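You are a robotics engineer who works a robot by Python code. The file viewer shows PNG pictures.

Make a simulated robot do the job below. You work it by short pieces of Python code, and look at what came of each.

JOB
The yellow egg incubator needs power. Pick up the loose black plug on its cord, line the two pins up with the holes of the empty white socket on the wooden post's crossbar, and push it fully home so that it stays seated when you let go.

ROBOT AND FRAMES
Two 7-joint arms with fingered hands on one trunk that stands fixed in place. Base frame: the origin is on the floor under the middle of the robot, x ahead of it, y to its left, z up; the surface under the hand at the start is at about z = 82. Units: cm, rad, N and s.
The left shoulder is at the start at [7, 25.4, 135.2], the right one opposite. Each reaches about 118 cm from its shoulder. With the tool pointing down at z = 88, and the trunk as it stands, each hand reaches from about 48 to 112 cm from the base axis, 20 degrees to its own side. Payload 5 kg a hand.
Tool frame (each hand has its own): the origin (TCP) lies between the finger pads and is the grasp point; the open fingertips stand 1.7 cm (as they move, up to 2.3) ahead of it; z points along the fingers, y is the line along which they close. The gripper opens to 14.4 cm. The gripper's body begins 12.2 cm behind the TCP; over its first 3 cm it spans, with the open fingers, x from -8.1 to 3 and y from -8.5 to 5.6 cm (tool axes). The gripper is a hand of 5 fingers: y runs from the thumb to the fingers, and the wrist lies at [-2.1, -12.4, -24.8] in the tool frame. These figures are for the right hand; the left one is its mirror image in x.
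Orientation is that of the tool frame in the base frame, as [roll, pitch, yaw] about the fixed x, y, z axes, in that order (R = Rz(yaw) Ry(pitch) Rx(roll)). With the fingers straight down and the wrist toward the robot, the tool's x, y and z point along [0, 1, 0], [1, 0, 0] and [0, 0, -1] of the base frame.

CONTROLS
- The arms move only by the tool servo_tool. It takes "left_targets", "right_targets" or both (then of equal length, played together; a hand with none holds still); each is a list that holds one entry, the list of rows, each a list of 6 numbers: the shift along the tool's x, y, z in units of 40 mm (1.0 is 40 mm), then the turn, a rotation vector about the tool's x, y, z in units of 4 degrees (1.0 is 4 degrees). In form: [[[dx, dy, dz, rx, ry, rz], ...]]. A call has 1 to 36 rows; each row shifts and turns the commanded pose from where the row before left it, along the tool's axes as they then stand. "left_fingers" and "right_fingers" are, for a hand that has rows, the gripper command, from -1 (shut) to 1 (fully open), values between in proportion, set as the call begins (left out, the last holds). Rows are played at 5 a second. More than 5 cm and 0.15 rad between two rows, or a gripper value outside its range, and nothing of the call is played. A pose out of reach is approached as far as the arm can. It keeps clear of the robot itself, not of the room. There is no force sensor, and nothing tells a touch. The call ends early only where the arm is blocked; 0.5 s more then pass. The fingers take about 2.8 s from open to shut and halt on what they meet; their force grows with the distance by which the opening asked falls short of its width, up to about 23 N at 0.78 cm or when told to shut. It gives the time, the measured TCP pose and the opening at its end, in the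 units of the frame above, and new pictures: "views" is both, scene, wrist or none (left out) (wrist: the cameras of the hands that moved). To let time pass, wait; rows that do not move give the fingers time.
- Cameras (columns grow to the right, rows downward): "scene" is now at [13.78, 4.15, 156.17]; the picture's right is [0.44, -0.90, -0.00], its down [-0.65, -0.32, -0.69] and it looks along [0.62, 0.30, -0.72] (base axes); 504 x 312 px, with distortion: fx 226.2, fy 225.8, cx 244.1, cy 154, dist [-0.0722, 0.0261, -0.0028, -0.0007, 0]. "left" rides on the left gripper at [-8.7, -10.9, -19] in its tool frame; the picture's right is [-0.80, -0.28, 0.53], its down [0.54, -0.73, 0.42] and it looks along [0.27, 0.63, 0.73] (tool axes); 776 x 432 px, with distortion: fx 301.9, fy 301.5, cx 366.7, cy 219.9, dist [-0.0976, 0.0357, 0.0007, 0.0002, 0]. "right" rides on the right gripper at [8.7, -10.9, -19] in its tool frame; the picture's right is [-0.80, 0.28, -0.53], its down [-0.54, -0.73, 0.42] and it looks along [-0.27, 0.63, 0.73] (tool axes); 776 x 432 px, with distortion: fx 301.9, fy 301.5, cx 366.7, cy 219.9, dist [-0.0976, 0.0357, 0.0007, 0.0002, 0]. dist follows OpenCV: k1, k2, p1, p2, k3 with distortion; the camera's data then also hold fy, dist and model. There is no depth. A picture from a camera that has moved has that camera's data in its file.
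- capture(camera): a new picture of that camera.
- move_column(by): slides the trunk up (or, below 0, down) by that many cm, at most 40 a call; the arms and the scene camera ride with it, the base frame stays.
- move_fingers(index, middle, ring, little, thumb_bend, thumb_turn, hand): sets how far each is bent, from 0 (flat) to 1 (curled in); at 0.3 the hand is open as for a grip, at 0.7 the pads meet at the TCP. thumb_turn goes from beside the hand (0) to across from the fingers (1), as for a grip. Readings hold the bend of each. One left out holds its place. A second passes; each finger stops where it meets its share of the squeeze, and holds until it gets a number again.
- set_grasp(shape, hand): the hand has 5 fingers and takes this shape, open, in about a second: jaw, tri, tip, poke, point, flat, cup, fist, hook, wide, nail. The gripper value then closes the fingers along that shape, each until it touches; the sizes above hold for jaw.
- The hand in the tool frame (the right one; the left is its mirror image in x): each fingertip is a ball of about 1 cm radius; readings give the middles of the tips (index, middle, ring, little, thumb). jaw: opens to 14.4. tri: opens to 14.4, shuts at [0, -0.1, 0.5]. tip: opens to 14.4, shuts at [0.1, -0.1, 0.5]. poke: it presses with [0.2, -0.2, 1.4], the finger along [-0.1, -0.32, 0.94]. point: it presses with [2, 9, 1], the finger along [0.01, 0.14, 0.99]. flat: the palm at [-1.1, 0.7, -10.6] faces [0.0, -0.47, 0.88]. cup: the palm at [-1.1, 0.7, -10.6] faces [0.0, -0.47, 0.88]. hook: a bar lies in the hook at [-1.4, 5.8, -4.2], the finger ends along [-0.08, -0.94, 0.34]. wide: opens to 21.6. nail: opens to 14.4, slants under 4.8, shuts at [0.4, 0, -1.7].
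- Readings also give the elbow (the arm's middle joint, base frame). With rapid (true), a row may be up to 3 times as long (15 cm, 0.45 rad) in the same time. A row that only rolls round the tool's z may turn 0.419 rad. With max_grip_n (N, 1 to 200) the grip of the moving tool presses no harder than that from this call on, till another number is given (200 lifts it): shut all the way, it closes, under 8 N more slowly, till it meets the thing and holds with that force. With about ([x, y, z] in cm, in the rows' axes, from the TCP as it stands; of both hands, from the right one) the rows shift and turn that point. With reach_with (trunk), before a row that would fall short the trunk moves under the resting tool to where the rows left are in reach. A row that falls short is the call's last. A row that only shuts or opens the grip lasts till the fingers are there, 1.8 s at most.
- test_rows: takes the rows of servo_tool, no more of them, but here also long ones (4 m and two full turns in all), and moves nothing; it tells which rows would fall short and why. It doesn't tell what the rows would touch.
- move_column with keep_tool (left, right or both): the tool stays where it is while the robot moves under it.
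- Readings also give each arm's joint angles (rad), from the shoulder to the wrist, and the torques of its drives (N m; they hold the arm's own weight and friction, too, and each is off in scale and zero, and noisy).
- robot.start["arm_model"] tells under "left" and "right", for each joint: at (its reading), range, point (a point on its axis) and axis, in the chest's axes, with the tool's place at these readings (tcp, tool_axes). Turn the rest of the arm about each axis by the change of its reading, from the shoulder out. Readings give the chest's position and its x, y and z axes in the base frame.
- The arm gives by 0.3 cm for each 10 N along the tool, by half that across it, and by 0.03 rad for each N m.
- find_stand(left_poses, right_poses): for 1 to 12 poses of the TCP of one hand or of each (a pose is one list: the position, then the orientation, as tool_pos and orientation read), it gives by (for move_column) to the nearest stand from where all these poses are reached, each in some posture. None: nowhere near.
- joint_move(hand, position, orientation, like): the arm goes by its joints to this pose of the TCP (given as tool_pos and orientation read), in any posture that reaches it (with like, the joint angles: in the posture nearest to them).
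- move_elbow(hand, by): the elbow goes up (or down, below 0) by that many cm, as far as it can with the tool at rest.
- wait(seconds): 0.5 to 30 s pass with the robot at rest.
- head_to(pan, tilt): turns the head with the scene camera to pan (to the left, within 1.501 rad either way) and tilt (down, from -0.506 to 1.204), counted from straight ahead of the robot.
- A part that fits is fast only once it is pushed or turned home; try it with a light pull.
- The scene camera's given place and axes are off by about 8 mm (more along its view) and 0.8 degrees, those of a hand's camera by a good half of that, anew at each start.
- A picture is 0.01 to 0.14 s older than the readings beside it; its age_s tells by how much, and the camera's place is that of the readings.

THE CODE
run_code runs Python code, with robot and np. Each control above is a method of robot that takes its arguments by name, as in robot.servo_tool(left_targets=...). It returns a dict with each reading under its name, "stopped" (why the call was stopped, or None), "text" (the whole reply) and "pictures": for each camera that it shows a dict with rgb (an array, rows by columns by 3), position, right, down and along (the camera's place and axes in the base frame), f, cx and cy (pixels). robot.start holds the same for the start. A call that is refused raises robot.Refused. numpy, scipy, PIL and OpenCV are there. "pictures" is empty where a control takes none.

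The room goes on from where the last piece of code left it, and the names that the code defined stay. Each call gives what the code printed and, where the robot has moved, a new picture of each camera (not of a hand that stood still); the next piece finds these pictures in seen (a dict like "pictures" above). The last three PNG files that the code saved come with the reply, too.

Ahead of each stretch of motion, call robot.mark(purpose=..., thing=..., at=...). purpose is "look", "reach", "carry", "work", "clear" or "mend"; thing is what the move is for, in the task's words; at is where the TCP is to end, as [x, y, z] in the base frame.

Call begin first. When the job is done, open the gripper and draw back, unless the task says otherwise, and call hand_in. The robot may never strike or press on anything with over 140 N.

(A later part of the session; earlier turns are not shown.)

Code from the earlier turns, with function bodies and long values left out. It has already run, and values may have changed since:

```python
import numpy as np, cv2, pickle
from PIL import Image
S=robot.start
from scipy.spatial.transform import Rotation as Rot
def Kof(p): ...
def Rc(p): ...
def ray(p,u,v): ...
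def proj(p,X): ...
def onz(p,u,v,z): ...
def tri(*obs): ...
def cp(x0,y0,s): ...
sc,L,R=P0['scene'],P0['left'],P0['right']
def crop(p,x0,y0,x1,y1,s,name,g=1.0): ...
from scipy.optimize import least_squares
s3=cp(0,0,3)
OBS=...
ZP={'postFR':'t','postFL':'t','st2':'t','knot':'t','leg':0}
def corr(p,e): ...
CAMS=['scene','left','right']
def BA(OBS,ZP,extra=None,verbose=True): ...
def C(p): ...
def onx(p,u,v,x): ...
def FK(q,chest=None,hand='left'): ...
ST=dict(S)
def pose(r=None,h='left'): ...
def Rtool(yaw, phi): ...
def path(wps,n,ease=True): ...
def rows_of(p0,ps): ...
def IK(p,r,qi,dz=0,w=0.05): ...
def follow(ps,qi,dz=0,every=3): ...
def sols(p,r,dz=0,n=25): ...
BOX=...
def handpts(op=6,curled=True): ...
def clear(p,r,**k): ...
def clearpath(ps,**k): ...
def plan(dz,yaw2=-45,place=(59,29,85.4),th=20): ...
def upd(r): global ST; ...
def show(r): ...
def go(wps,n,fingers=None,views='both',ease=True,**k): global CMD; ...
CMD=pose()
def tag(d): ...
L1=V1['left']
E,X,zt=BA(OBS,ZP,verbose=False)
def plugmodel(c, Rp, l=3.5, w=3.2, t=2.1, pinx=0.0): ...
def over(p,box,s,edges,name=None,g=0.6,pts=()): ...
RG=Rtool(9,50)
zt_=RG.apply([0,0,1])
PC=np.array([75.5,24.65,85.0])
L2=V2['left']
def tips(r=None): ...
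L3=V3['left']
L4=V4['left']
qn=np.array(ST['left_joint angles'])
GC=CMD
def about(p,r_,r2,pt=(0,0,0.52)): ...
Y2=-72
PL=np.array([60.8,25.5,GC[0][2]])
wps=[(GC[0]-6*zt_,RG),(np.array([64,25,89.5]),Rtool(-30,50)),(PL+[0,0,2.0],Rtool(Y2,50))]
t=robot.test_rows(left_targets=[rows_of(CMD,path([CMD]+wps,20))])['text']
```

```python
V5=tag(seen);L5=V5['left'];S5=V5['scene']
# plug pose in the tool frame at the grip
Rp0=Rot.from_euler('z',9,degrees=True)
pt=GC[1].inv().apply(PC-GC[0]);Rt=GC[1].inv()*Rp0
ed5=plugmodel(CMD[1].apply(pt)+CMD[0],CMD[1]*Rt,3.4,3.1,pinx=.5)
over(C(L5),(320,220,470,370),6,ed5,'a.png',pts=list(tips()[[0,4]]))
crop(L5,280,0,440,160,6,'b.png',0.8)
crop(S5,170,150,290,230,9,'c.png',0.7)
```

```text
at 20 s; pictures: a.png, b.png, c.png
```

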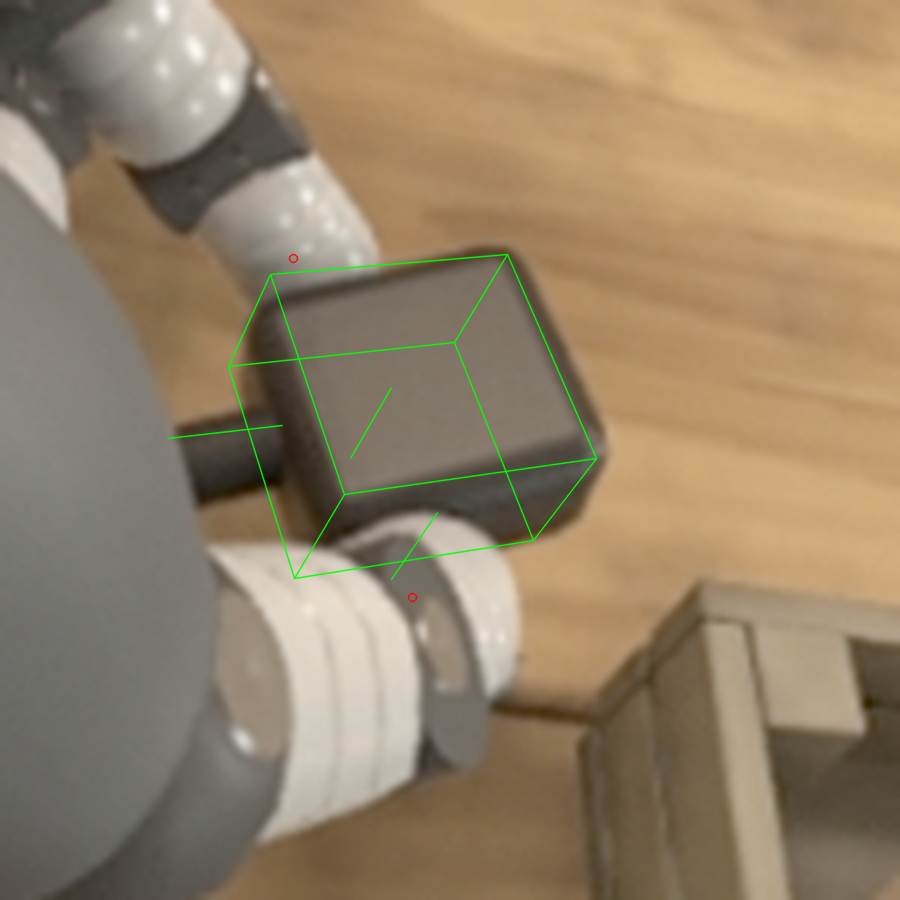

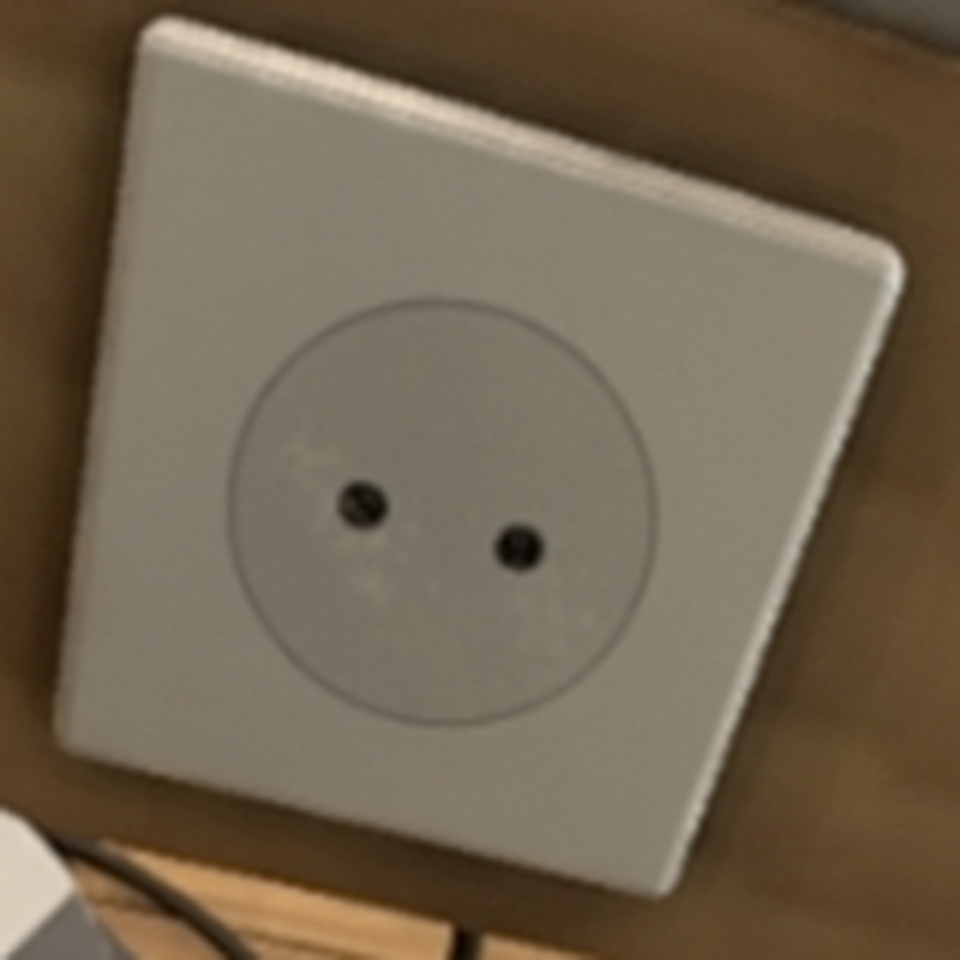

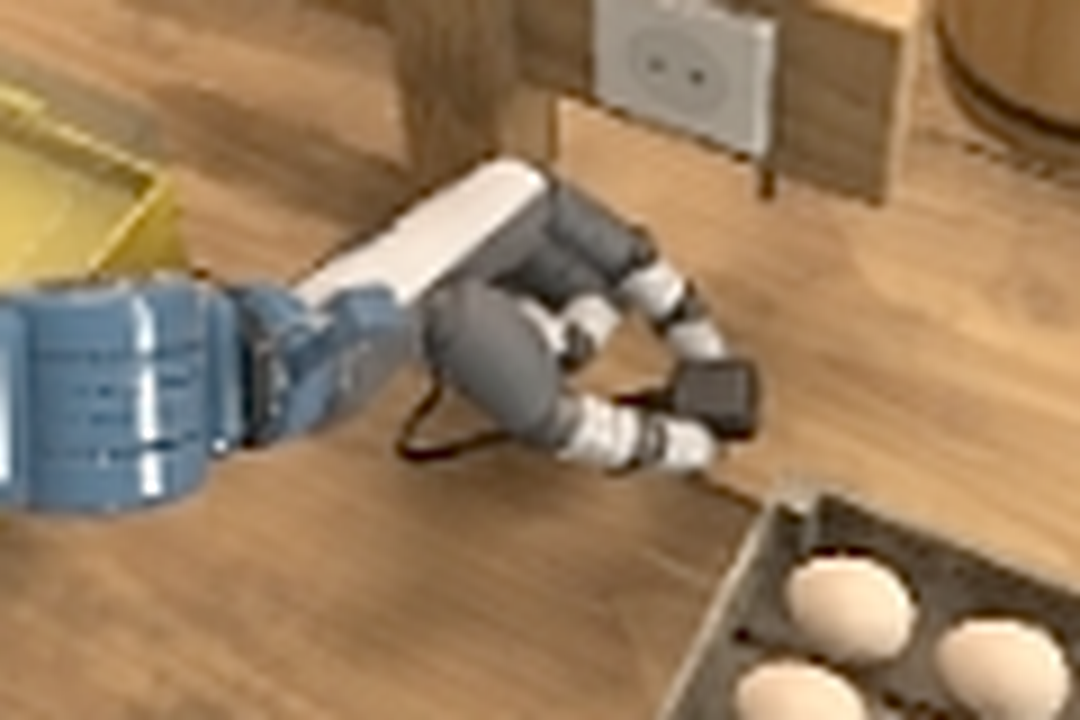

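```python
from scipy.spatial import ConvexHull
from scipy.ndimage import map_coordinates, gaussian_filter
def fib(n):
    i=np.arange(n)+.5;z=1-2*i/n;a_=np.pi*(1+5**.5)*i;return np.c_[np.sqrt(1-z*z)*np.cos(a_),np.sqrt(1-z*z)*np.sin(a_),z]
SPH=fib(150)
def sil(p,c_,Rp,dims,rad):
    h=np.array(dims)/2-rad
    Cn=np.array([[sx,sy,sz] for sx in(-1,1) for sy in(-1,1) for sz in(-1,1)])*h
    pts=(Cn[:,None]+rad*SPH[None]).reshape(-1,3)
    u=proj(p,Rp.apply(pts)+c_);H=ConvexHull(u);return u[H.vertices],H.equations
def sildist(eq,uv): return (uv@eq[:,:2].T+eq[:,2]).max(1)
def snap(p,uv,nrm,w=2.0,sign=1):
    # sub-pixel edge from dark (inside) to light (outside) along nrm
    g=p['rgb'].astype(float)[...,0];out=[]
    for q_,n_ in zip(uv,nrm):
        t=np.linspace(-w,w,41);v=map_coordinates(g,[q_[1]+t*n_[1],q_[0]+t*n_[0]],order=3)
        d=gaussian_filter(np.gradient(v),2)*sign;out.append(q_+t[np.argmax(d)]*n_)
    return np.array(out)
a5=cp(320,220,6)
uv5=np.array([a5(*q_) for q_ in ((290,289),(340,277),(400,264),(450,252),(490,246),(515,255),(540,295),(570,355),(595,408),(607,445),(598,480),(580,517),(545,537),(250,330),(245,380),(262,300),(290,500),(310,540))])
bootax5=np.array([a5(200,463),a5(265,447)])
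def plugres(p,c_,Rp,dims,rad,uv,boot):
    r_=list(sildist(sil(p,c_,Rp,dims,rad)[1],uv))
    if boot is not None:
        u=proj(p,Rp.apply([[-dims[0]/2,0,0],[-dims[0]/2-1.5,0,0]])+c_);d=u[1]-u[0];n=np.array([-d[1],d[0]])/np.linalg.norm(d)
        r_+=list((boot-u[0])@n)
    return r_
def drawsil(p,box,s,c_,Rp,dims,rad,name=None,pinx=.5,g=0.6,pts=()):
    x0,y0=box[:2]
    im=over(p,box,s,plugmodel(c_,Rp,*dims,pinx=pinx)[12:],g=g,pts=pts)
    u=sil(p,c_,Rp,dims,rad)[0];cv2.polylines(im,[np.round((u+.5-[x0,y0])*s).astype(np.int32)],True,(0,255,0),1,cv2.LINE_AA)
    h=np.array(dims)/2;u=proj(p,Rp.apply([[sx*(h[0]-rad),sy*(h[1]-rad),h[2]] for sx,sy in((1,1),(1,-1),(-1,-1),(-1,1))])+c_)
    cv2.polylines(im,[np.round((u+.5-[x0,y0])*s).astype(np.int32)],True,(0,255,255),1,cv2.LINE_AA)
    if name: Image.fromarray(im).save(name)
    return im
CL5=C(L5);c5=CMD[1].apply(pt)+CMD[0];R5=CMD[1]*Rt
def f(v):
    return np.r_[np.array(plugres(CL5,c5+v[:3],R5*Rot.from_rotvec(v[3:6]),v[6:9],v[9],uv5,bootax5))/0.5,v[:3]/0.3,v[3:6]/0.2,(v[6:9]-[3.4,3.05,2.1])/[.15,.05,.15],(v[9]-.3)/.1]
s=least_squares(f,np.r_[np.zeros(6),3.4,3.1,2.1,.3],diff_step=None,x_scale=np.r_[.1,.1,.1,.05,.05,.05,.1,.1,.1,.1]);v=s.x
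print(s.cost,v[:3],np.degrees(v[3:6]),v[6:])
drawsil(CL5,(320,220,470,370),6,c5+v[:3],R5*Rot.from_rotvec(v[3:6]),v[6:9],v[9],'a.png');
```

```text
11.380822204754944 [-0.24 -0.08  0.39] [-4.72 -8.43  1.93] [3.45 3.13 2.07 0.08]
at 20 s; pictures: a.png
```

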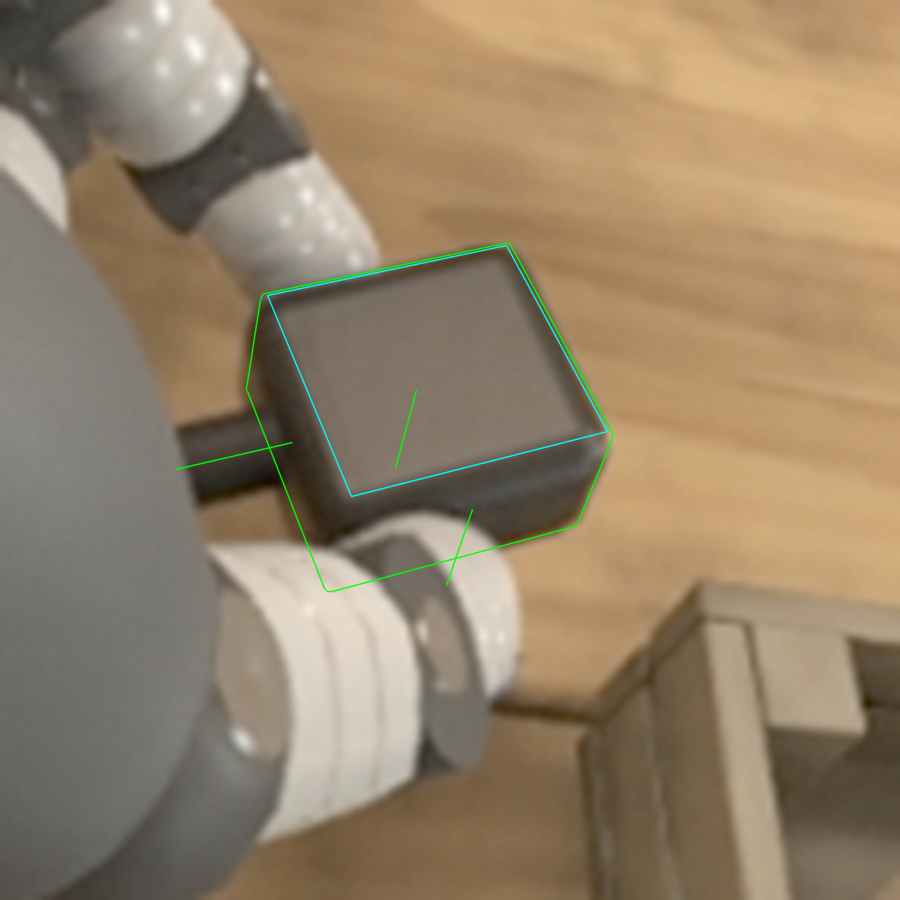

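```python
r=go([(PL+[0,0,-0.05],Rtool(Y2,50))],3,views='wrist')
V6=tag(r['pictures'])
r=upd(robot.servo_tool(left_targets=[[[0]*6]],left_fingers=-0.40,views='none'));show(r)
```

```text
err [ 0.14 -0.25  0.27] [-0.11 -0.1  -0.04]
stopped None t 20.6
left_tool_pos [60.94, 25.25, 85.54]
left_orientation [3.14, 0.875, 1.883]
left_opening 2.97
left_bend [0.61, 1.0, 1.0, 1.0, 0.62, 1.0]
left_fingertips [[0.06, 2.48, 0.57], [1.15, -0.38, -8.25], [3.6, -0.59, -9.28], [5.28, -0.77, -10.07], [0.04, -2.57, 0.42]]
left_joint angles [0.038, 1.04, -0.738, 1.909, -0.031, -0.269, 2.018]
left_joint torques [23.13, 17.1, 14.68, 8.52, -1.14, 1.33, -0.36]
left_elbow [10.78, 64.58, 117.25]
chest position [0.6, 0.13, 143.28]
stopped None t 22.1
left_tool_pos [60.86, 25.26, 85.48]
left_orientation [-3.14, 0.872, 1.884]
left_opening 4.33
left_bend [0.57, 0.94, 0.97, 0.98, 0.58, 1.0]
left_fingertips [[-0.02, 3.29, 0.57], [1.16, -0.63, -7.06], [3.6, -0.88, -8.29], [5.25, -1.12, -9.2], [-0.04, -3.37, 0.37]]
left_joint angles [0.038, 1.04, -0.74, 1.909, -0.031, -0.271, 2.018]
left_joint torques [23.57, 17.22, 15.37, 9.37, -1.14, 1.55, -0.26]
left_elbow [10.78, 64.58, 117.25]
chest position [0.61, 0.13, 143.27]
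at 22 s; pictures: scene, left
```

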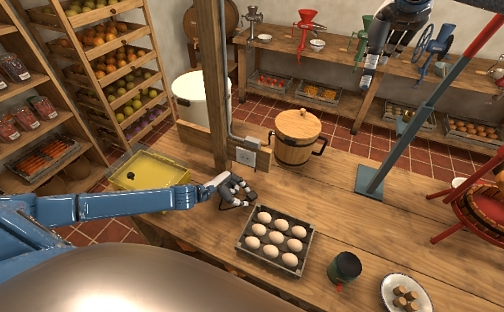

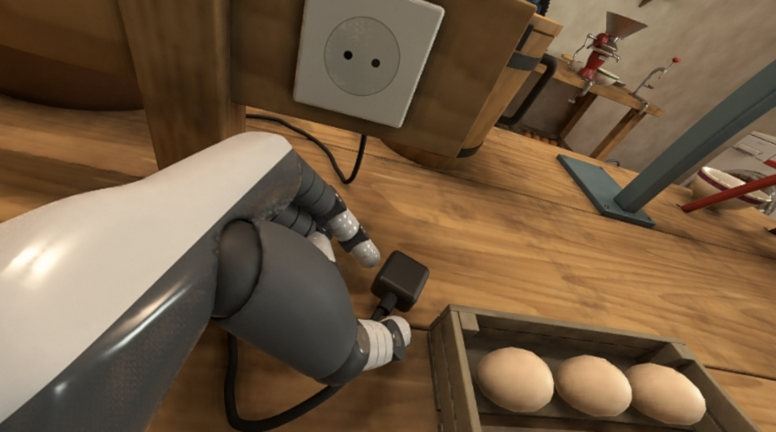

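```python
V7=tag(seen);L7=V7['left'];S7=V7['scene'];L6=V6['left']
crop(L7,340,230,460,350,8,'a.png',0.55)
crop(S7,205,165,275,220,14,'b.png',0.6)
```

```text
at 22 s; pictures: a.png, b.png
```

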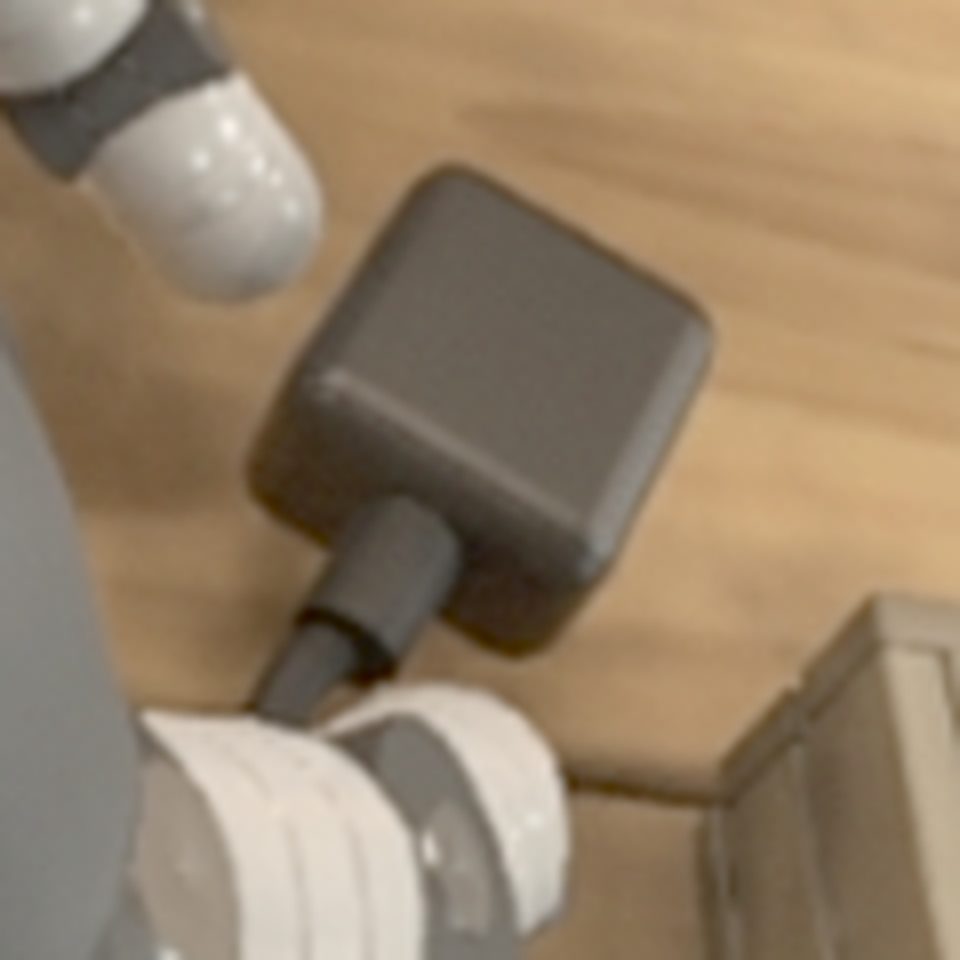

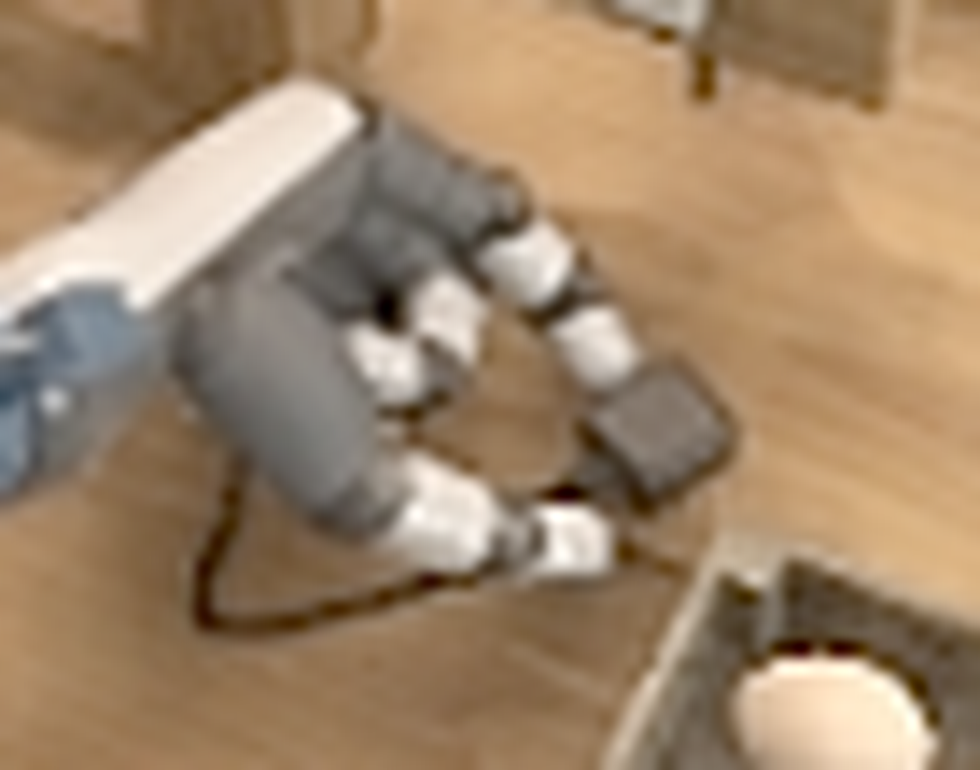

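```python
def blob(p,u,v,rad=7):
    g=p['rgb'].astype(float).mean(2);yy,xx=np.mgrid[:g.shape[0],:g.shape[1]]
    for _ in range(4):
        d=np.hypot(xx-u,yy-v);bg=np.median(g[(d>rad)&(d<rad+2.5)]);m=d<=rad;lo=np.percentile(g[m],12)
        w=np.clip((bg-g-0.1*(bg-lo))/(0.8*(bg-lo)),0,1)*m;u,v=(w*xx).sum()/w.sum(),(w*yy).sum()/w.sum()
    return u,v
b5=cp(280,0,6);b2=cp(360,20,5)
for P_,hl,hr,rd in ((L5,b5(362,505),b5(519,548),7),(L6,(347.5,55),(375.5,63),7),(L7,(347.5,55),(375.5,63),7)):
    hl=blob(P_,*hl,rd);hr=blob(P_,*hr,rd);print(hl,hr)
    OBS['holeL'].append((P_,*hl));OBS['holeR'].append((P_,*hr))
OBS['holeL'].append((L2,*b2(148,484)));OBS['holeR'].append((L2,*b2(175,553)))
OBS['barTF'].append((L2,*b2(917,488)));OBS['barTB'].append((L2,*b2(1165,562)))
a2=cp(330,220,7);a3=cp(320,200,6)
OBS['barBF']+=[(L2,*a2(553,612)),(L3,*a3(285,582)),(L4,*a3(275,533))]
crop(L5,400,0,660,260,4,'a.png',0.7);crop(L7,400,0,680,340,3,'b.png',0.7)
```

```text
(np.float64(340.05623797479484), np.float64(83.7816065393836)) (np.float64(366.06812188690304), np.float64(90.87474362730735))
(np.float64(347.4656339364202), np.float64(55.79286121483559)) (np.float64(375.07382937889565), np.float64(63.89330661186501))
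(np.float64(347.5997267100715), np.float64(54.70802990113335)) (np.float64(375.19900444062455), np.float64(62.728531012748896))
at 22 s; pictures: a.png, b.png
```

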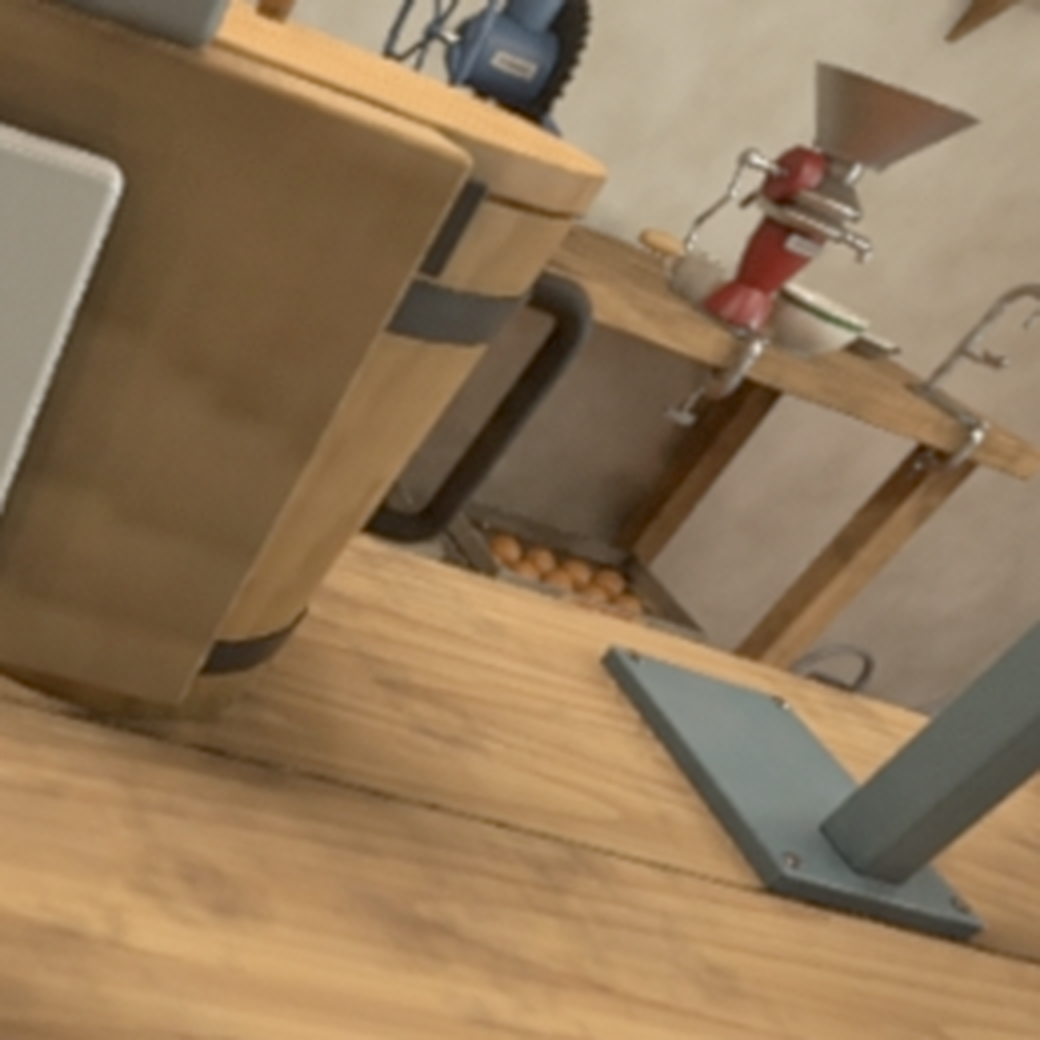

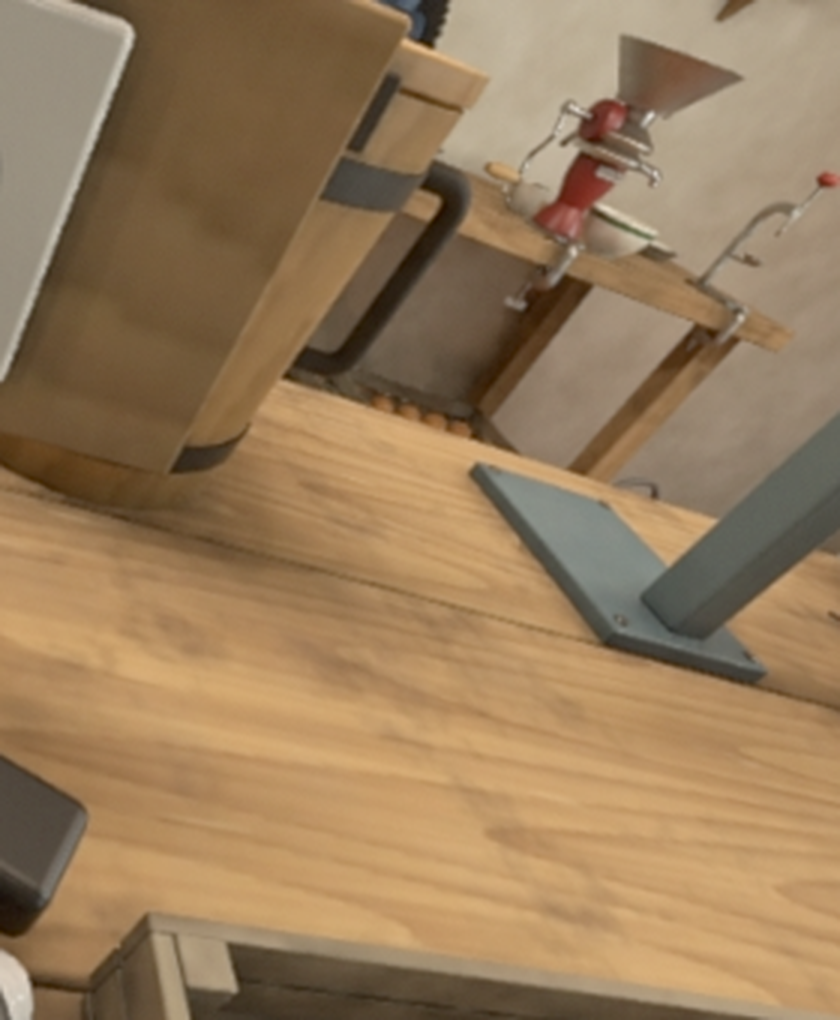

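```python
e5=cp(400,0,4);e7=cp(400,0,3);s5=cp(170,150,9)
OBS['barTF']+=[(L5,*e5(472,160)),(L7,*e7(410,20))];OBS['barBF']+=[(L5,*e5(182,704)),(L7,*e7(167,474))]
OBS['scr2']+=[(L5,*e5(791,860)),(L7,*e7(621,621))];OBS['scr1']+=[(L5,*e5(632,656))];OBS['scr3']+=[(L5,*e5(779,703))]
OBS['st2']+=[(L5,*e5(770,890)),(L7,*e7(606,644))]
OBS['holeL'].append((S5,*s5(657,65)));OBS['holeR'].append((S5,*s5(697,77)))
OBS['crate']=[(L5,*a5(703,582)),(L7,*e7(148,912)),(L,674,285)]
from scipy.sparse import lil_matrix
def BA2(OBS,ZP,verbose=True,extra=None):
    names=list(OBS); X0=[X[n] if n in X else tri(*[(C(p),u,w) for p,u,w in OBS[n]])[0] for n in names]
    pics={}
    for n in names:
        for p,u,w in OBS[n]: pics.setdefault(id(p),[p,[],[]]);pics[id(p)][1].append(names.index(n));pics[id(p)][2].append((u,w))
    keys=list(pics);npic=len(keys);nl=len(names)
    def un(v): return {k:v[6*i:6*i+6] for i,k in enumerate(CAMS)},v[18],v[19:19+3*nl].reshape(-1,3),v[19+3*nl:].reshape(-1,6)
    def res(v):
        E_,zt,XX,N=un(v);r=[]
        for k,n_ in zip(keys,N):
            p,idx,uv=pics[k];q=corr(p,E_[p['cam']]+n_)
            sg=np.array([0.25 if names[i].startswith('hole') else 0.7 for i in idx])[:,None]
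            r.append(((proj(q,XX[idx])-uv)/sg).ravel());r.append(n_/np.array([.08,.08,.08,.002,.002,.002]))
        r.append([(XX[names.index(n),2]-(zt if z=='t' else z))/0.15 for n,z in ZP.items()]+[(zt-82)/0.4])
        r.append(E_['scene']/np.array([.5,.5,.9,.009,.009,.009]))
        for k in('left','right'): r.append(E_[k]/np.array([.3,.3,.5,.005,.005,.005]))
        return np.concatenate(r)
    v0=np.r_[E['scene'],E['left'],E['right'],82.2,np.ravel(X0),np.zeros(6*npic)]
    s=least_squares(res,v0,loss='soft_l1',x_scale='jac');E_,zt,XX,N=un(s.x)
    NN={k:n_ for k,n_ in zip(keys,N)};XX=dict(zip(names,XX))
    if verbose:
        cov=np.linalg.inv(s.jac.T@s.jac);sd=np.sqrt(np.diag(cov))
        print('zt',zt,'cost',s.cost)
        for i,k in enumerate(E_): print(k,E_[k][:3],np.degrees(E_[k][3:]),'sd',sd[6*i:6*i+3],np.degrees(sd[6*i+3:6*i+6]))
        for n in names:
            if verbose>1 or n in('holeL','holeR','barBF','barTF','crate'): print(n,XX[n],[np.round(np.linalg.norm(proj(corr(p,E_[p['cam']]+NN[id(p)]),XX[n])[0]-[u,w]),1).item() for p,u,w in OBS[n]])
    return E_,XX,zt,NN
E,X,zt,NN=BA2(OBS,ZP)
def C(p): return corr(p,E[p['cam']]+NN.get(id(p),0))
a7=cp(340,230,8);s7=cp(205,165,14)
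uv7=np.array([a7(*q_) for q_ in ((452,163),(500,185),(570,228),(640,270),(690,300),(714,335),(690,412),(650,495),(615,565),(580,615),(550,648),(515,660),(470,637),(310,533),(265,507),(245,470),(275,400),(330,315),(380,235),(415,183))])
boot7=np.array([a7(410,528),a7(345,640)])
uvS=np.array([s7(*q_) for q_ in ((680,355),(715,392),(742,435),(700,482),(650,512),(578,425),(625,385))])
CL7,CS7=C(L7),C(S7)
def f(v):
    Rp=Rot.from_euler('ZYX',v[3:6])
    return np.r_[np.array(plugres(CL7,v[:3],Rp,v[6:9],v[9],uv7,boot7))/0.4,np.array(plugres(CS7,v[:3],Rp,v[6:9],v[9],uvS,None))/0.7,v[4:6]/0.3,(v[6:9]-[3.4,3.05,2.1])/[.2,.05,.2],(v[9]-.3)/.1]
s=least_squares(f,np.r_[62,23.5,85,-.45,0,0,3.4,3.1,2.1,.3],x_scale=np.r_[.1,.1,.1,.05,.05,.05,.1,.1,.1,.1]);v7=s.x
print(s.cost,v7[:3],np.degrees(v7[3:6]),v7[6:],np.sqrt(np.diag(np.linalg.inv(s.jac.T@s.jac))))
Rp7=Rot.from_euler('ZYX',v7[3:6])
drawsil(CL7,(340,230,460,350),8,v7[:3],Rp7,v7[6:9],v7[9],'a.png',pts=tips()[[0,4]]);
drawsil(CS7,(225,175,270,210),20,v7[:3],Rp7,v7[6:9],v7[9],'b.png',pts=tips()[[0,4]]);
print(tips()[[0,4]])
```

```text
zt 81.97579954052823 cost 24.273665831283367
scene [ 0.35  0.   -0.21] [0.07 0.36 0.13] sd [0.36 0.35 0.46] [0.24 0.24 0.26]
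left [-0.44 -0.09  0.63] [ 0.14 -0.2  -0.12] sd [0.13 0.16 0.16] [0.13 0.16 0.18]
right [-0.16 -0.08 -0.3 ] [0.   0.03 0.06] sd [0.25 0.19 0.2 ] [0.19 0.19 0.21]
holeL [69.83 30.99 97.91] [0.3, 0.2, 0.1, 0.1, 0.1, 0.0, 0.1, 0.1]
holeR [69.82 29.09 97.92] [0.2, 0.0, 0.1, 0.1, 0.1, 0.1, 0.1, 0.1]
barTF [ 70.9   20.15 103.84] [0.6, 0.3, 0.6, 1.2, 1.0, 0.4, 0.2, 0.6]
barBF [70.91 20.07 92.05] [0.5, 0.3, 0.2, 0.5, 0.8, 0.4, 0.1, 0.1, 0.2, 0.3]
crate [59.48 20.44 87.01] [0.7, 0.3, 0.4]
24.653374139432504 [61.65 23.58 85.87] [-27.53   6.53   0.3 ] [3.61 3.28 2.17 0.32] [0.12 0.07 0.17 0.01 0.08 0.01 0.13 0.03 0.13 0.06]
[[64.13 25.84 85.13]
 [57.75 23.93 85.28]]
at 22 s; pictures: a.png, b.png
```

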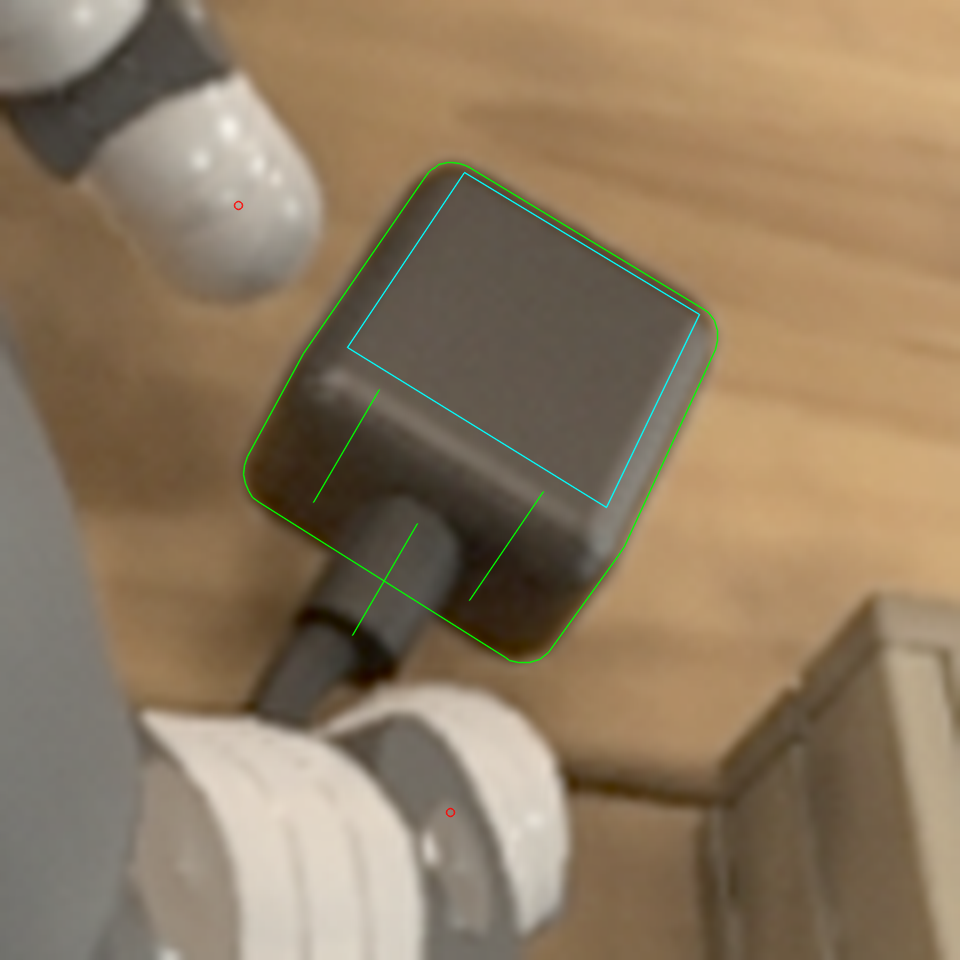

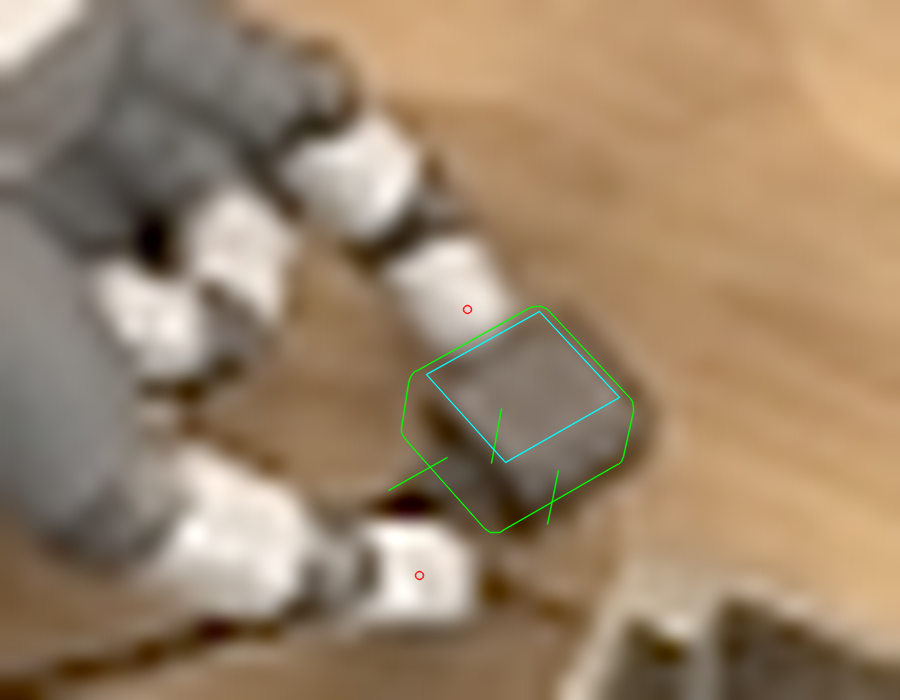

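```python
def f(v):
    Rp=Rot.from_euler('ZYX',v[3:6])
    return np.r_[np.array(plugres(CL7,v[:3],Rp,v[6:9],v[9],uv7,boot7))/0.4,np.array(plugres(CS7,v[:3]+v[10:13],Rp,v[6:9],v[9],uvS,None))/0.7,v[4:6]/0.2,(v[6:9]-[3.5,3.2,2.1])/[.2,.1,.2],(v[9]-.3)/.1,v[10:13]/0.3,(v[2]-85)/0.15]
s=least_squares(f,np.r_[62,23.5,85,-.45,0,0,3.4,3.1,2.1,.3,0,0,0],x_scale=np.r_[.1,.1,.1,.05,.05,.05,.1,.1,.1,.1,.1,.1,.1]);v7=s.x
print(s.cost,v7[:3],np.degrees(v7[3:6]),v7[6:])
Rp7=Rot.from_euler('ZYX',v7[3:6]);P7=v7[:3]
CL5=C(L5)
print('crate rim',[onz(CL7,*q_,87) for q_ in ((449,304),(684,344),(440,340),(452,430))],[onz(CL5,*q_,87) for q_ in ((437,317),(662,349),(428,350),(436,430))])
print('egg',tri((CL7,514,379),(CL5,497,388),(C(L),742,293),(C(sc),*s3(798,621))))
print('cord',[onz(CL7,*q_,82.4) for q_ in ((330,390),(290,415),(250,428),(232,418),(230,380),(233,340))])
BOX['crate']=([40,-3,82],[59.6,20.5,87.1]);BOX['eggs']=([42,-2,82],[57.8,16.8,88]);BOX['bar']=([70.9,20.07,92.05],[73.1,64,103.9]);BOX['plate']=([69.8,25.9,93.8],[70.9,34.2,102.1]);BOX['table']=([32,-100,70],[108,85,82.05])
qn=np.array(ST['left_joint angles'])
for yw in (-28,-36,-45):
  for th in (5,15,25):
    Rr=Rtool(yw,-th);p_=P7+Rp7.apply([0.4,0,0.25])-Rr.apply([0,0,.5])
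    q=qn
    for pp,rr in path([CMD,(p_,Rr)],8): q,e=IK(pp,rr,q,8)
    print(yw,th,{k:round(float(v),1) for k,v in clear(p_,Rr,op=4.4).items() if v<3},q,round(e,2))
```

```text
7.94602690344063 [62.17 23.29 85.14] [-27.49  -2.38   0.91] [ 3.7   3.47  2.18  0.4   0.1  -0.04  0.05]
crate rim [array([59.44, 20.45, 87.  ]), array([59.  , -2.33, 87.  ]), array([56.65, 21.6 , 87.  ]), array([51.64, 21.67, 87.  ])] [array([59.46, 20.35, 87.  ]), array([59.39, -2.8 , 87.  ]), array([56.81, 21.43, 87.  ]), array([51.99, 21.51, 87.  ])]
egg (array([55.46, 14.79, 84.8 ]), array([0.09, 0.1 , 0.32, 0.15]))
cord [array([54.37, 27.65, 82.4 ]), array([52.68, 29.97, 82.4 ]), array([51.79, 32.13, 82.4 ]), array([52.2 , 33.27, 82.4 ]), array([54.24, 34.01, 82.4 ]), array([56.76, 34.58, 82.4 ])]
-28 5 {'bar': 2.8, 'plate': 1.7, 'crate': 0.1, 'eggs': 2.5, 'table': 2.2} [ 0.64  0.58 -1.11  1.82  0.27 -1.99  1.96] 0.0
-28 15 {'bar': 1.1, 'plate': 0.4, 'crate': 0.2, 'eggs': 2.8, 'table': 2.1} [ 0.9   0.56 -1.41  1.7   0.58 -2.01  2.06] 0.0
-28 25 {'bar': -0.5, 'plate': 0.1, 'crate': 0.2, 'table': 2.1} [ 1.11  0.49 -1.68  1.56  0.86 -1.97  2.08] 0.0
-36 5 {'bar': 2.5, 'plate': 1.6, 'crate': -0.3, 'eggs': 2.1, 'table': 2.2} [ 0.6   0.6  -1.09  1.86  0.21 -1.93  1.83] 0.0
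-36 15 {'bar': 0.9, 'plate': 0.6, 'crate': -0.2, 'eggs': 2.3, 'table': 2.1} [ 0.8   0.57 -1.29  1.75  0.41 -2.    1.87] 0.0
-36 25 {'bar': -0.5, 'plate': 1.0, 'crate': -0.1, 'eggs': 2.5, 'table': 2.1} [ 1.03  0.51 -1.58  1.62  0.69 -1.99  1.93] 0.0
-45 5 {'bar': 2.3, 'plate': 1.4, 'crate': -0.8, 'eggs': 1.9, 'table': 2.2} [ 0.58  0.63 -1.08  1.9   0.18 -1.84  1.7 ] 0.0
-45 15 {'bar': 0.9, 'plate': 1.3, 'crate': -0.6, 'eggs': 1.8, 'table': 2.1} [ 0.73  0.59 -1.24  1.8   0.3  -1.95  1.7 ] 0.0
-45 25 {'bar': -0.4, 'plate': 1.3, 'crate': -0.5, 'eggs': 1.8, 'table': 2.1} [ 0.91  0.53 -1.45  1.69  0.48 -2.01  1.73] 0.0
at 22 s; pictures: none, as the robot has not moved
```

```python
def camtool(p=None):
    # left camera in the tool frame: mean of all readings, with the mount correction
    Ps=[L,L1,L2,L3,L4,L5,L6,L7]+MORE;pos=[];Rs=[]
    for q_ in Ps:
        tp,tr=q_.get('tool',pose(S));pos.append(tr.inv().apply(q_['position']-tp));u,_,vt=np.linalg.svd(Rc(q_));Rs.append(tr.inv()*Rot.from_matrix(u@vt))
    q_=dict(p or L);q_['position']=(np.mean(pos,0)+[-8.7,-10.9,-19])/2;M=Rot.concatenate(Rs).mean().as_matrix();q_['right'],q_['down'],q_['along']=M.T
    return corr(q_,E['left'])
MORE=[]
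T5=camtool(L5);print(T5['position'],T5['along']*100)
uv5b=np.array([a5(*q_) for q_ in ((290,289),(340,277),(400,264),(450,252),(490,246),(515,255),(540,295),(570,355),(595,408),(607,445),(598,480),(580,517),(545,537),(250,325),(262,300))])
def topres(p,c_,Rp,dims,rad,uv):
    h=np.array(dims)/2;u=proj(p,Rp.apply([[sx*(h[0]-rad),sy*(h[1]-rad),h[2]] for sx,sy in((1,1),(1,-1),(-1,-1),(-1,1))])+c_)
    return sildist(ConvexHull(u).equations,uv)
def f(v):
    Rp=Rot.from_euler('ZYX',v[3:6]);d=v[6:9];rad=v[9];c_=v[13:16];Rq=Rt*Rot.from_rotvec(v[16:19])
    return np.r_[np.array(plugres(CL7,v[:3],Rp,d,rad,uv7,boot7))/0.4,np.array(plugres(CS7,v[:3]+v[10:13],Rp,d,rad,uvS,None))/0.7,v[4:6]/0.3,(d-[3.5,3.2,2.1])/[.3,.15,.3],(rad-.3)/.1,v[10:13]/0.2,
      np.array(plugres(T5,c_,Rq,d,rad,uv5b,bootax5))/0.4,(c_[1]+0.03)/0.1,v[16:19]/[.05,.15,.08]]
s=least_squares(f,np.r_[62,23.5,85,-.45,0,0,3.4,3.1,2.1,.3,0,0,0,pt,0,0,0],x_scale=0.1);v=s.x
print(s.cost,v[:3],np.degrees(v[3:6]),v[6:10],v[10:13],v[13:16],pt,np.degrees(v[16:19]))
Rp7=Rot.from_euler('ZYX',v[3:6]);P7=v[:3];DIM=v[6:9];RAD=v[9]
drawsil(T5,(320,220,470,370),6,v[13:16],Rt*Rot.from_rotvec(v[16:19]),DIM,RAD,'a.png');
drawsil(CL7,(340,230,460,350),8,P7,Rp7,DIM,RAD,'b.png',pts=tips()[[0,4]]);
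```

```text
[ -8.22 -10.26 -18.82] [26.85 62.9  72.96]
7.598391005396378 [62.1  23.33 85.24] [-27.62   1.32   0.83] [3.78 3.46 2.2  0.44] [ 0.06 -0.06  0.02] [-0.59 -0.07  1.12] [-0.69  0.03  1.33] [-1.74 -9.87  1.15]
at 22 s; pictures: a.png, b.png
```

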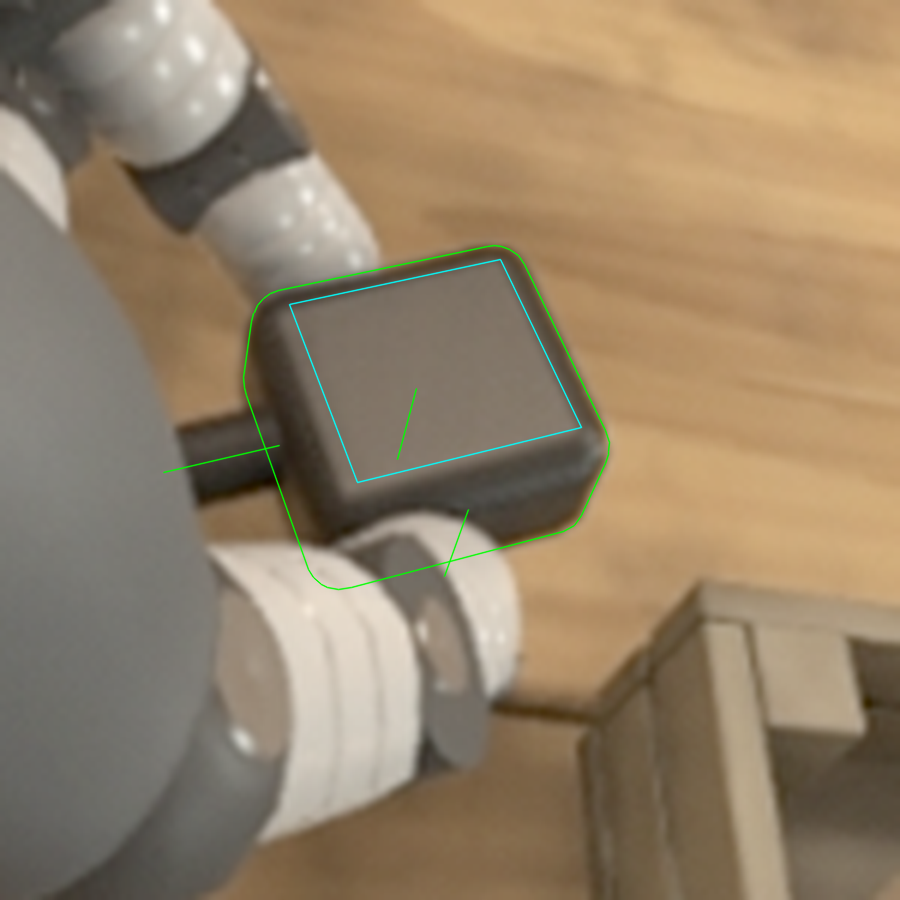

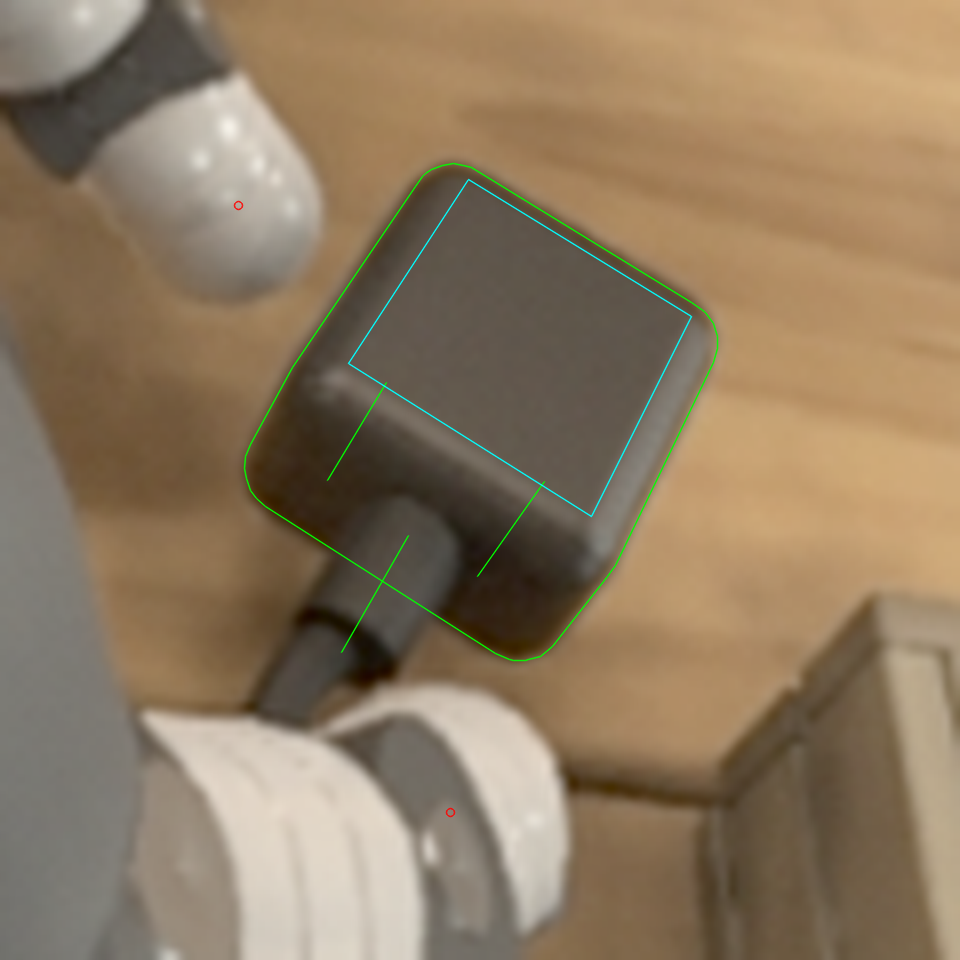

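```python
tp,tr=V5['left']['tool']
for su,lu in (((520,163),(283,137)),((552,188),(302,163)),((650,243),(338,197))):
    Q,e=tri((C(S5),*s5(*su)),(C(L5),*lu));print(tr.inv().apply(Q-tp),e)
TH=13
Rr=Rtool(-28,-TH);G2=P7+Rp7.apply([0.5,0,0.2])-Rr.apply([0,0,.5]);print(G2)
wps=[(CMD[0]+[-0.3,0.6,2.6],Rtool(-70,45)),(np.array([61.5,24.3,89.3]),Rtool(-50,15)),(G2+[-0.3,0.3,3.8],Rr)]
ps=path([CMD]+wps,16);print(clearpath(ps,op=5.2))
ps2=ps+path([ps[-1],(G2,Rr)],3);print(clearpath(ps2[-3:],op=4.4))
print(robot.test_rows(left_targets=[rows_of(CMD,ps2)])['text'])
for th in (13,22):
    Rr_=Rtool(-28,-th);w_=wps[:2]+[(G2+[-0.3,0.3,3.8],Rr_),(G2,Rr_),(G2+[-1,2,5],Rtool(-28,0)),(np.array([62,30,98]),Rtool(0,90-th)),(np.array([68,30,98]),Rtool(0,90-th))]
    pp=path([CMD]+w_,36,False);rw=[];p_,r_=CMD
    for q_,s_ in pp: rw.append(list(r_.inv().apply(q_-p_)/4)+list(np.degrees((r_.inv()*s_).as_rotvec())/4));p_,r_=q_,s_
    print(th,robot.test_rows(left_targets=[rw])['text'])
```

```text
[ -3.     3.59 -12.3 ] [0.38 0.38]
[ -2.6    3.65 -10.34] [0.35 0.35]
[-1.4   5.45 -4.41] [0.16 0.16]
[62.65 23.04 85.92]
{'post': (6.1, 0), 'pipe': (8.3, 3), 'bar': (1.7, 15), 'plate': (0.8, 15), 'jbox': (2.8, 15), 'crate': (1.0, 10), 'eggs': (3.4, 13), 'inc': (4.9, 0), 'table': (2.3, 0), 'churn': (11.0, 15)}
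{'post': (11.0, 0), 'pipe': (10.1, 0), 'bar': (1.4, 2), 'plate': (0.6, 2), 'jbox': (3.5, 0), 'crate': (0.2, 1), 'eggs': (2.8, 2), 'inc': (19.0, 1), 'table': (2.2, 2), 'churn': (10.7, 2)}
every row is in reach
left fingertips at the last pose, as now bent (base frame): [[64.1, 25.9, 85.5], [62.7, 22.2, 93.1], [60.8, 22.9, 94.9], [59.5, 23.3, 96.2], [61.0, 19.9, 85.7]]
13 every row is in reach
left fingertips at the last pose, as now bent (base frame): [[68.6, 33.1, 98.0], [60.9, 29.2, 98.5], [59.1, 28.9, 96.5], [57.9, 28.7, 95.1], [68.4, 26.4, 98.1]]
22 every row is in reach
left fingertips at the last pose, as now bent (base frame): [[68.6, 33.2, 97.9], [61.1, 29.3, 99.6], [59.0, 29.0, 97.9], [57.5, 28.8, 96.7], [68.4, 26.5, 98.0]]
at 22 s; pictures: scene
```

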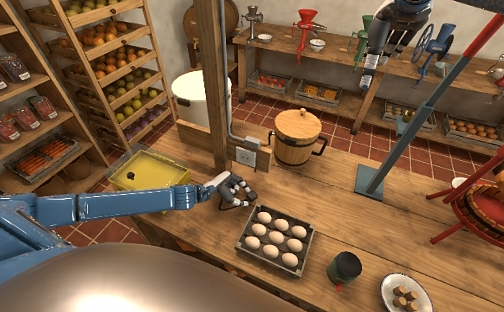

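```python
Rr=Rtool(-28,-11)
wps=[(CMD[0]+[-0.3,0.5,2.8],Rtool(-70,46)),(np.array([61.3,24.3,89.6]),Rtool(-50,16)),(G2+[-0.6,0.2,3.6],Rr)]
robot.mark(purpose='reach',thing='loose black plug',at=G2.round(1).tolist())
r=go(wps,17,fingers=-0.30)
```

```text
err [-0.02 -0.2   0.24] [-0.05 -0.29 -0.01]
stopped None t 26.3
left_tool_pos [62.03, 23.04, 89.76]
left_orientation [3.14, -0.187, 2.653]
left_opening 4.9
left_bend [0.55, 0.93, 0.95, 0.96, 0.56, 1.0]
left_fingertips [[0.03, 3.56, 0.59], [1.12, -0.47, -6.73], [3.66, -1.06, -7.77], [5.04, -1.21, -8.66], [0.03, -3.63, 0.43]]
left_joint angles [0.962, 0.625, -1.447, 1.847, 0.627, -2.021, 2.164]
left_joint torques [46.56, 3.83, 16.14, 5.38, -1.95, -1.53, 0.0]
left_elbow [40.2, 50.07, 120.57]
chest position [0.9, 0.14, 143.28]
at 26 s; pictures: scene, left
```

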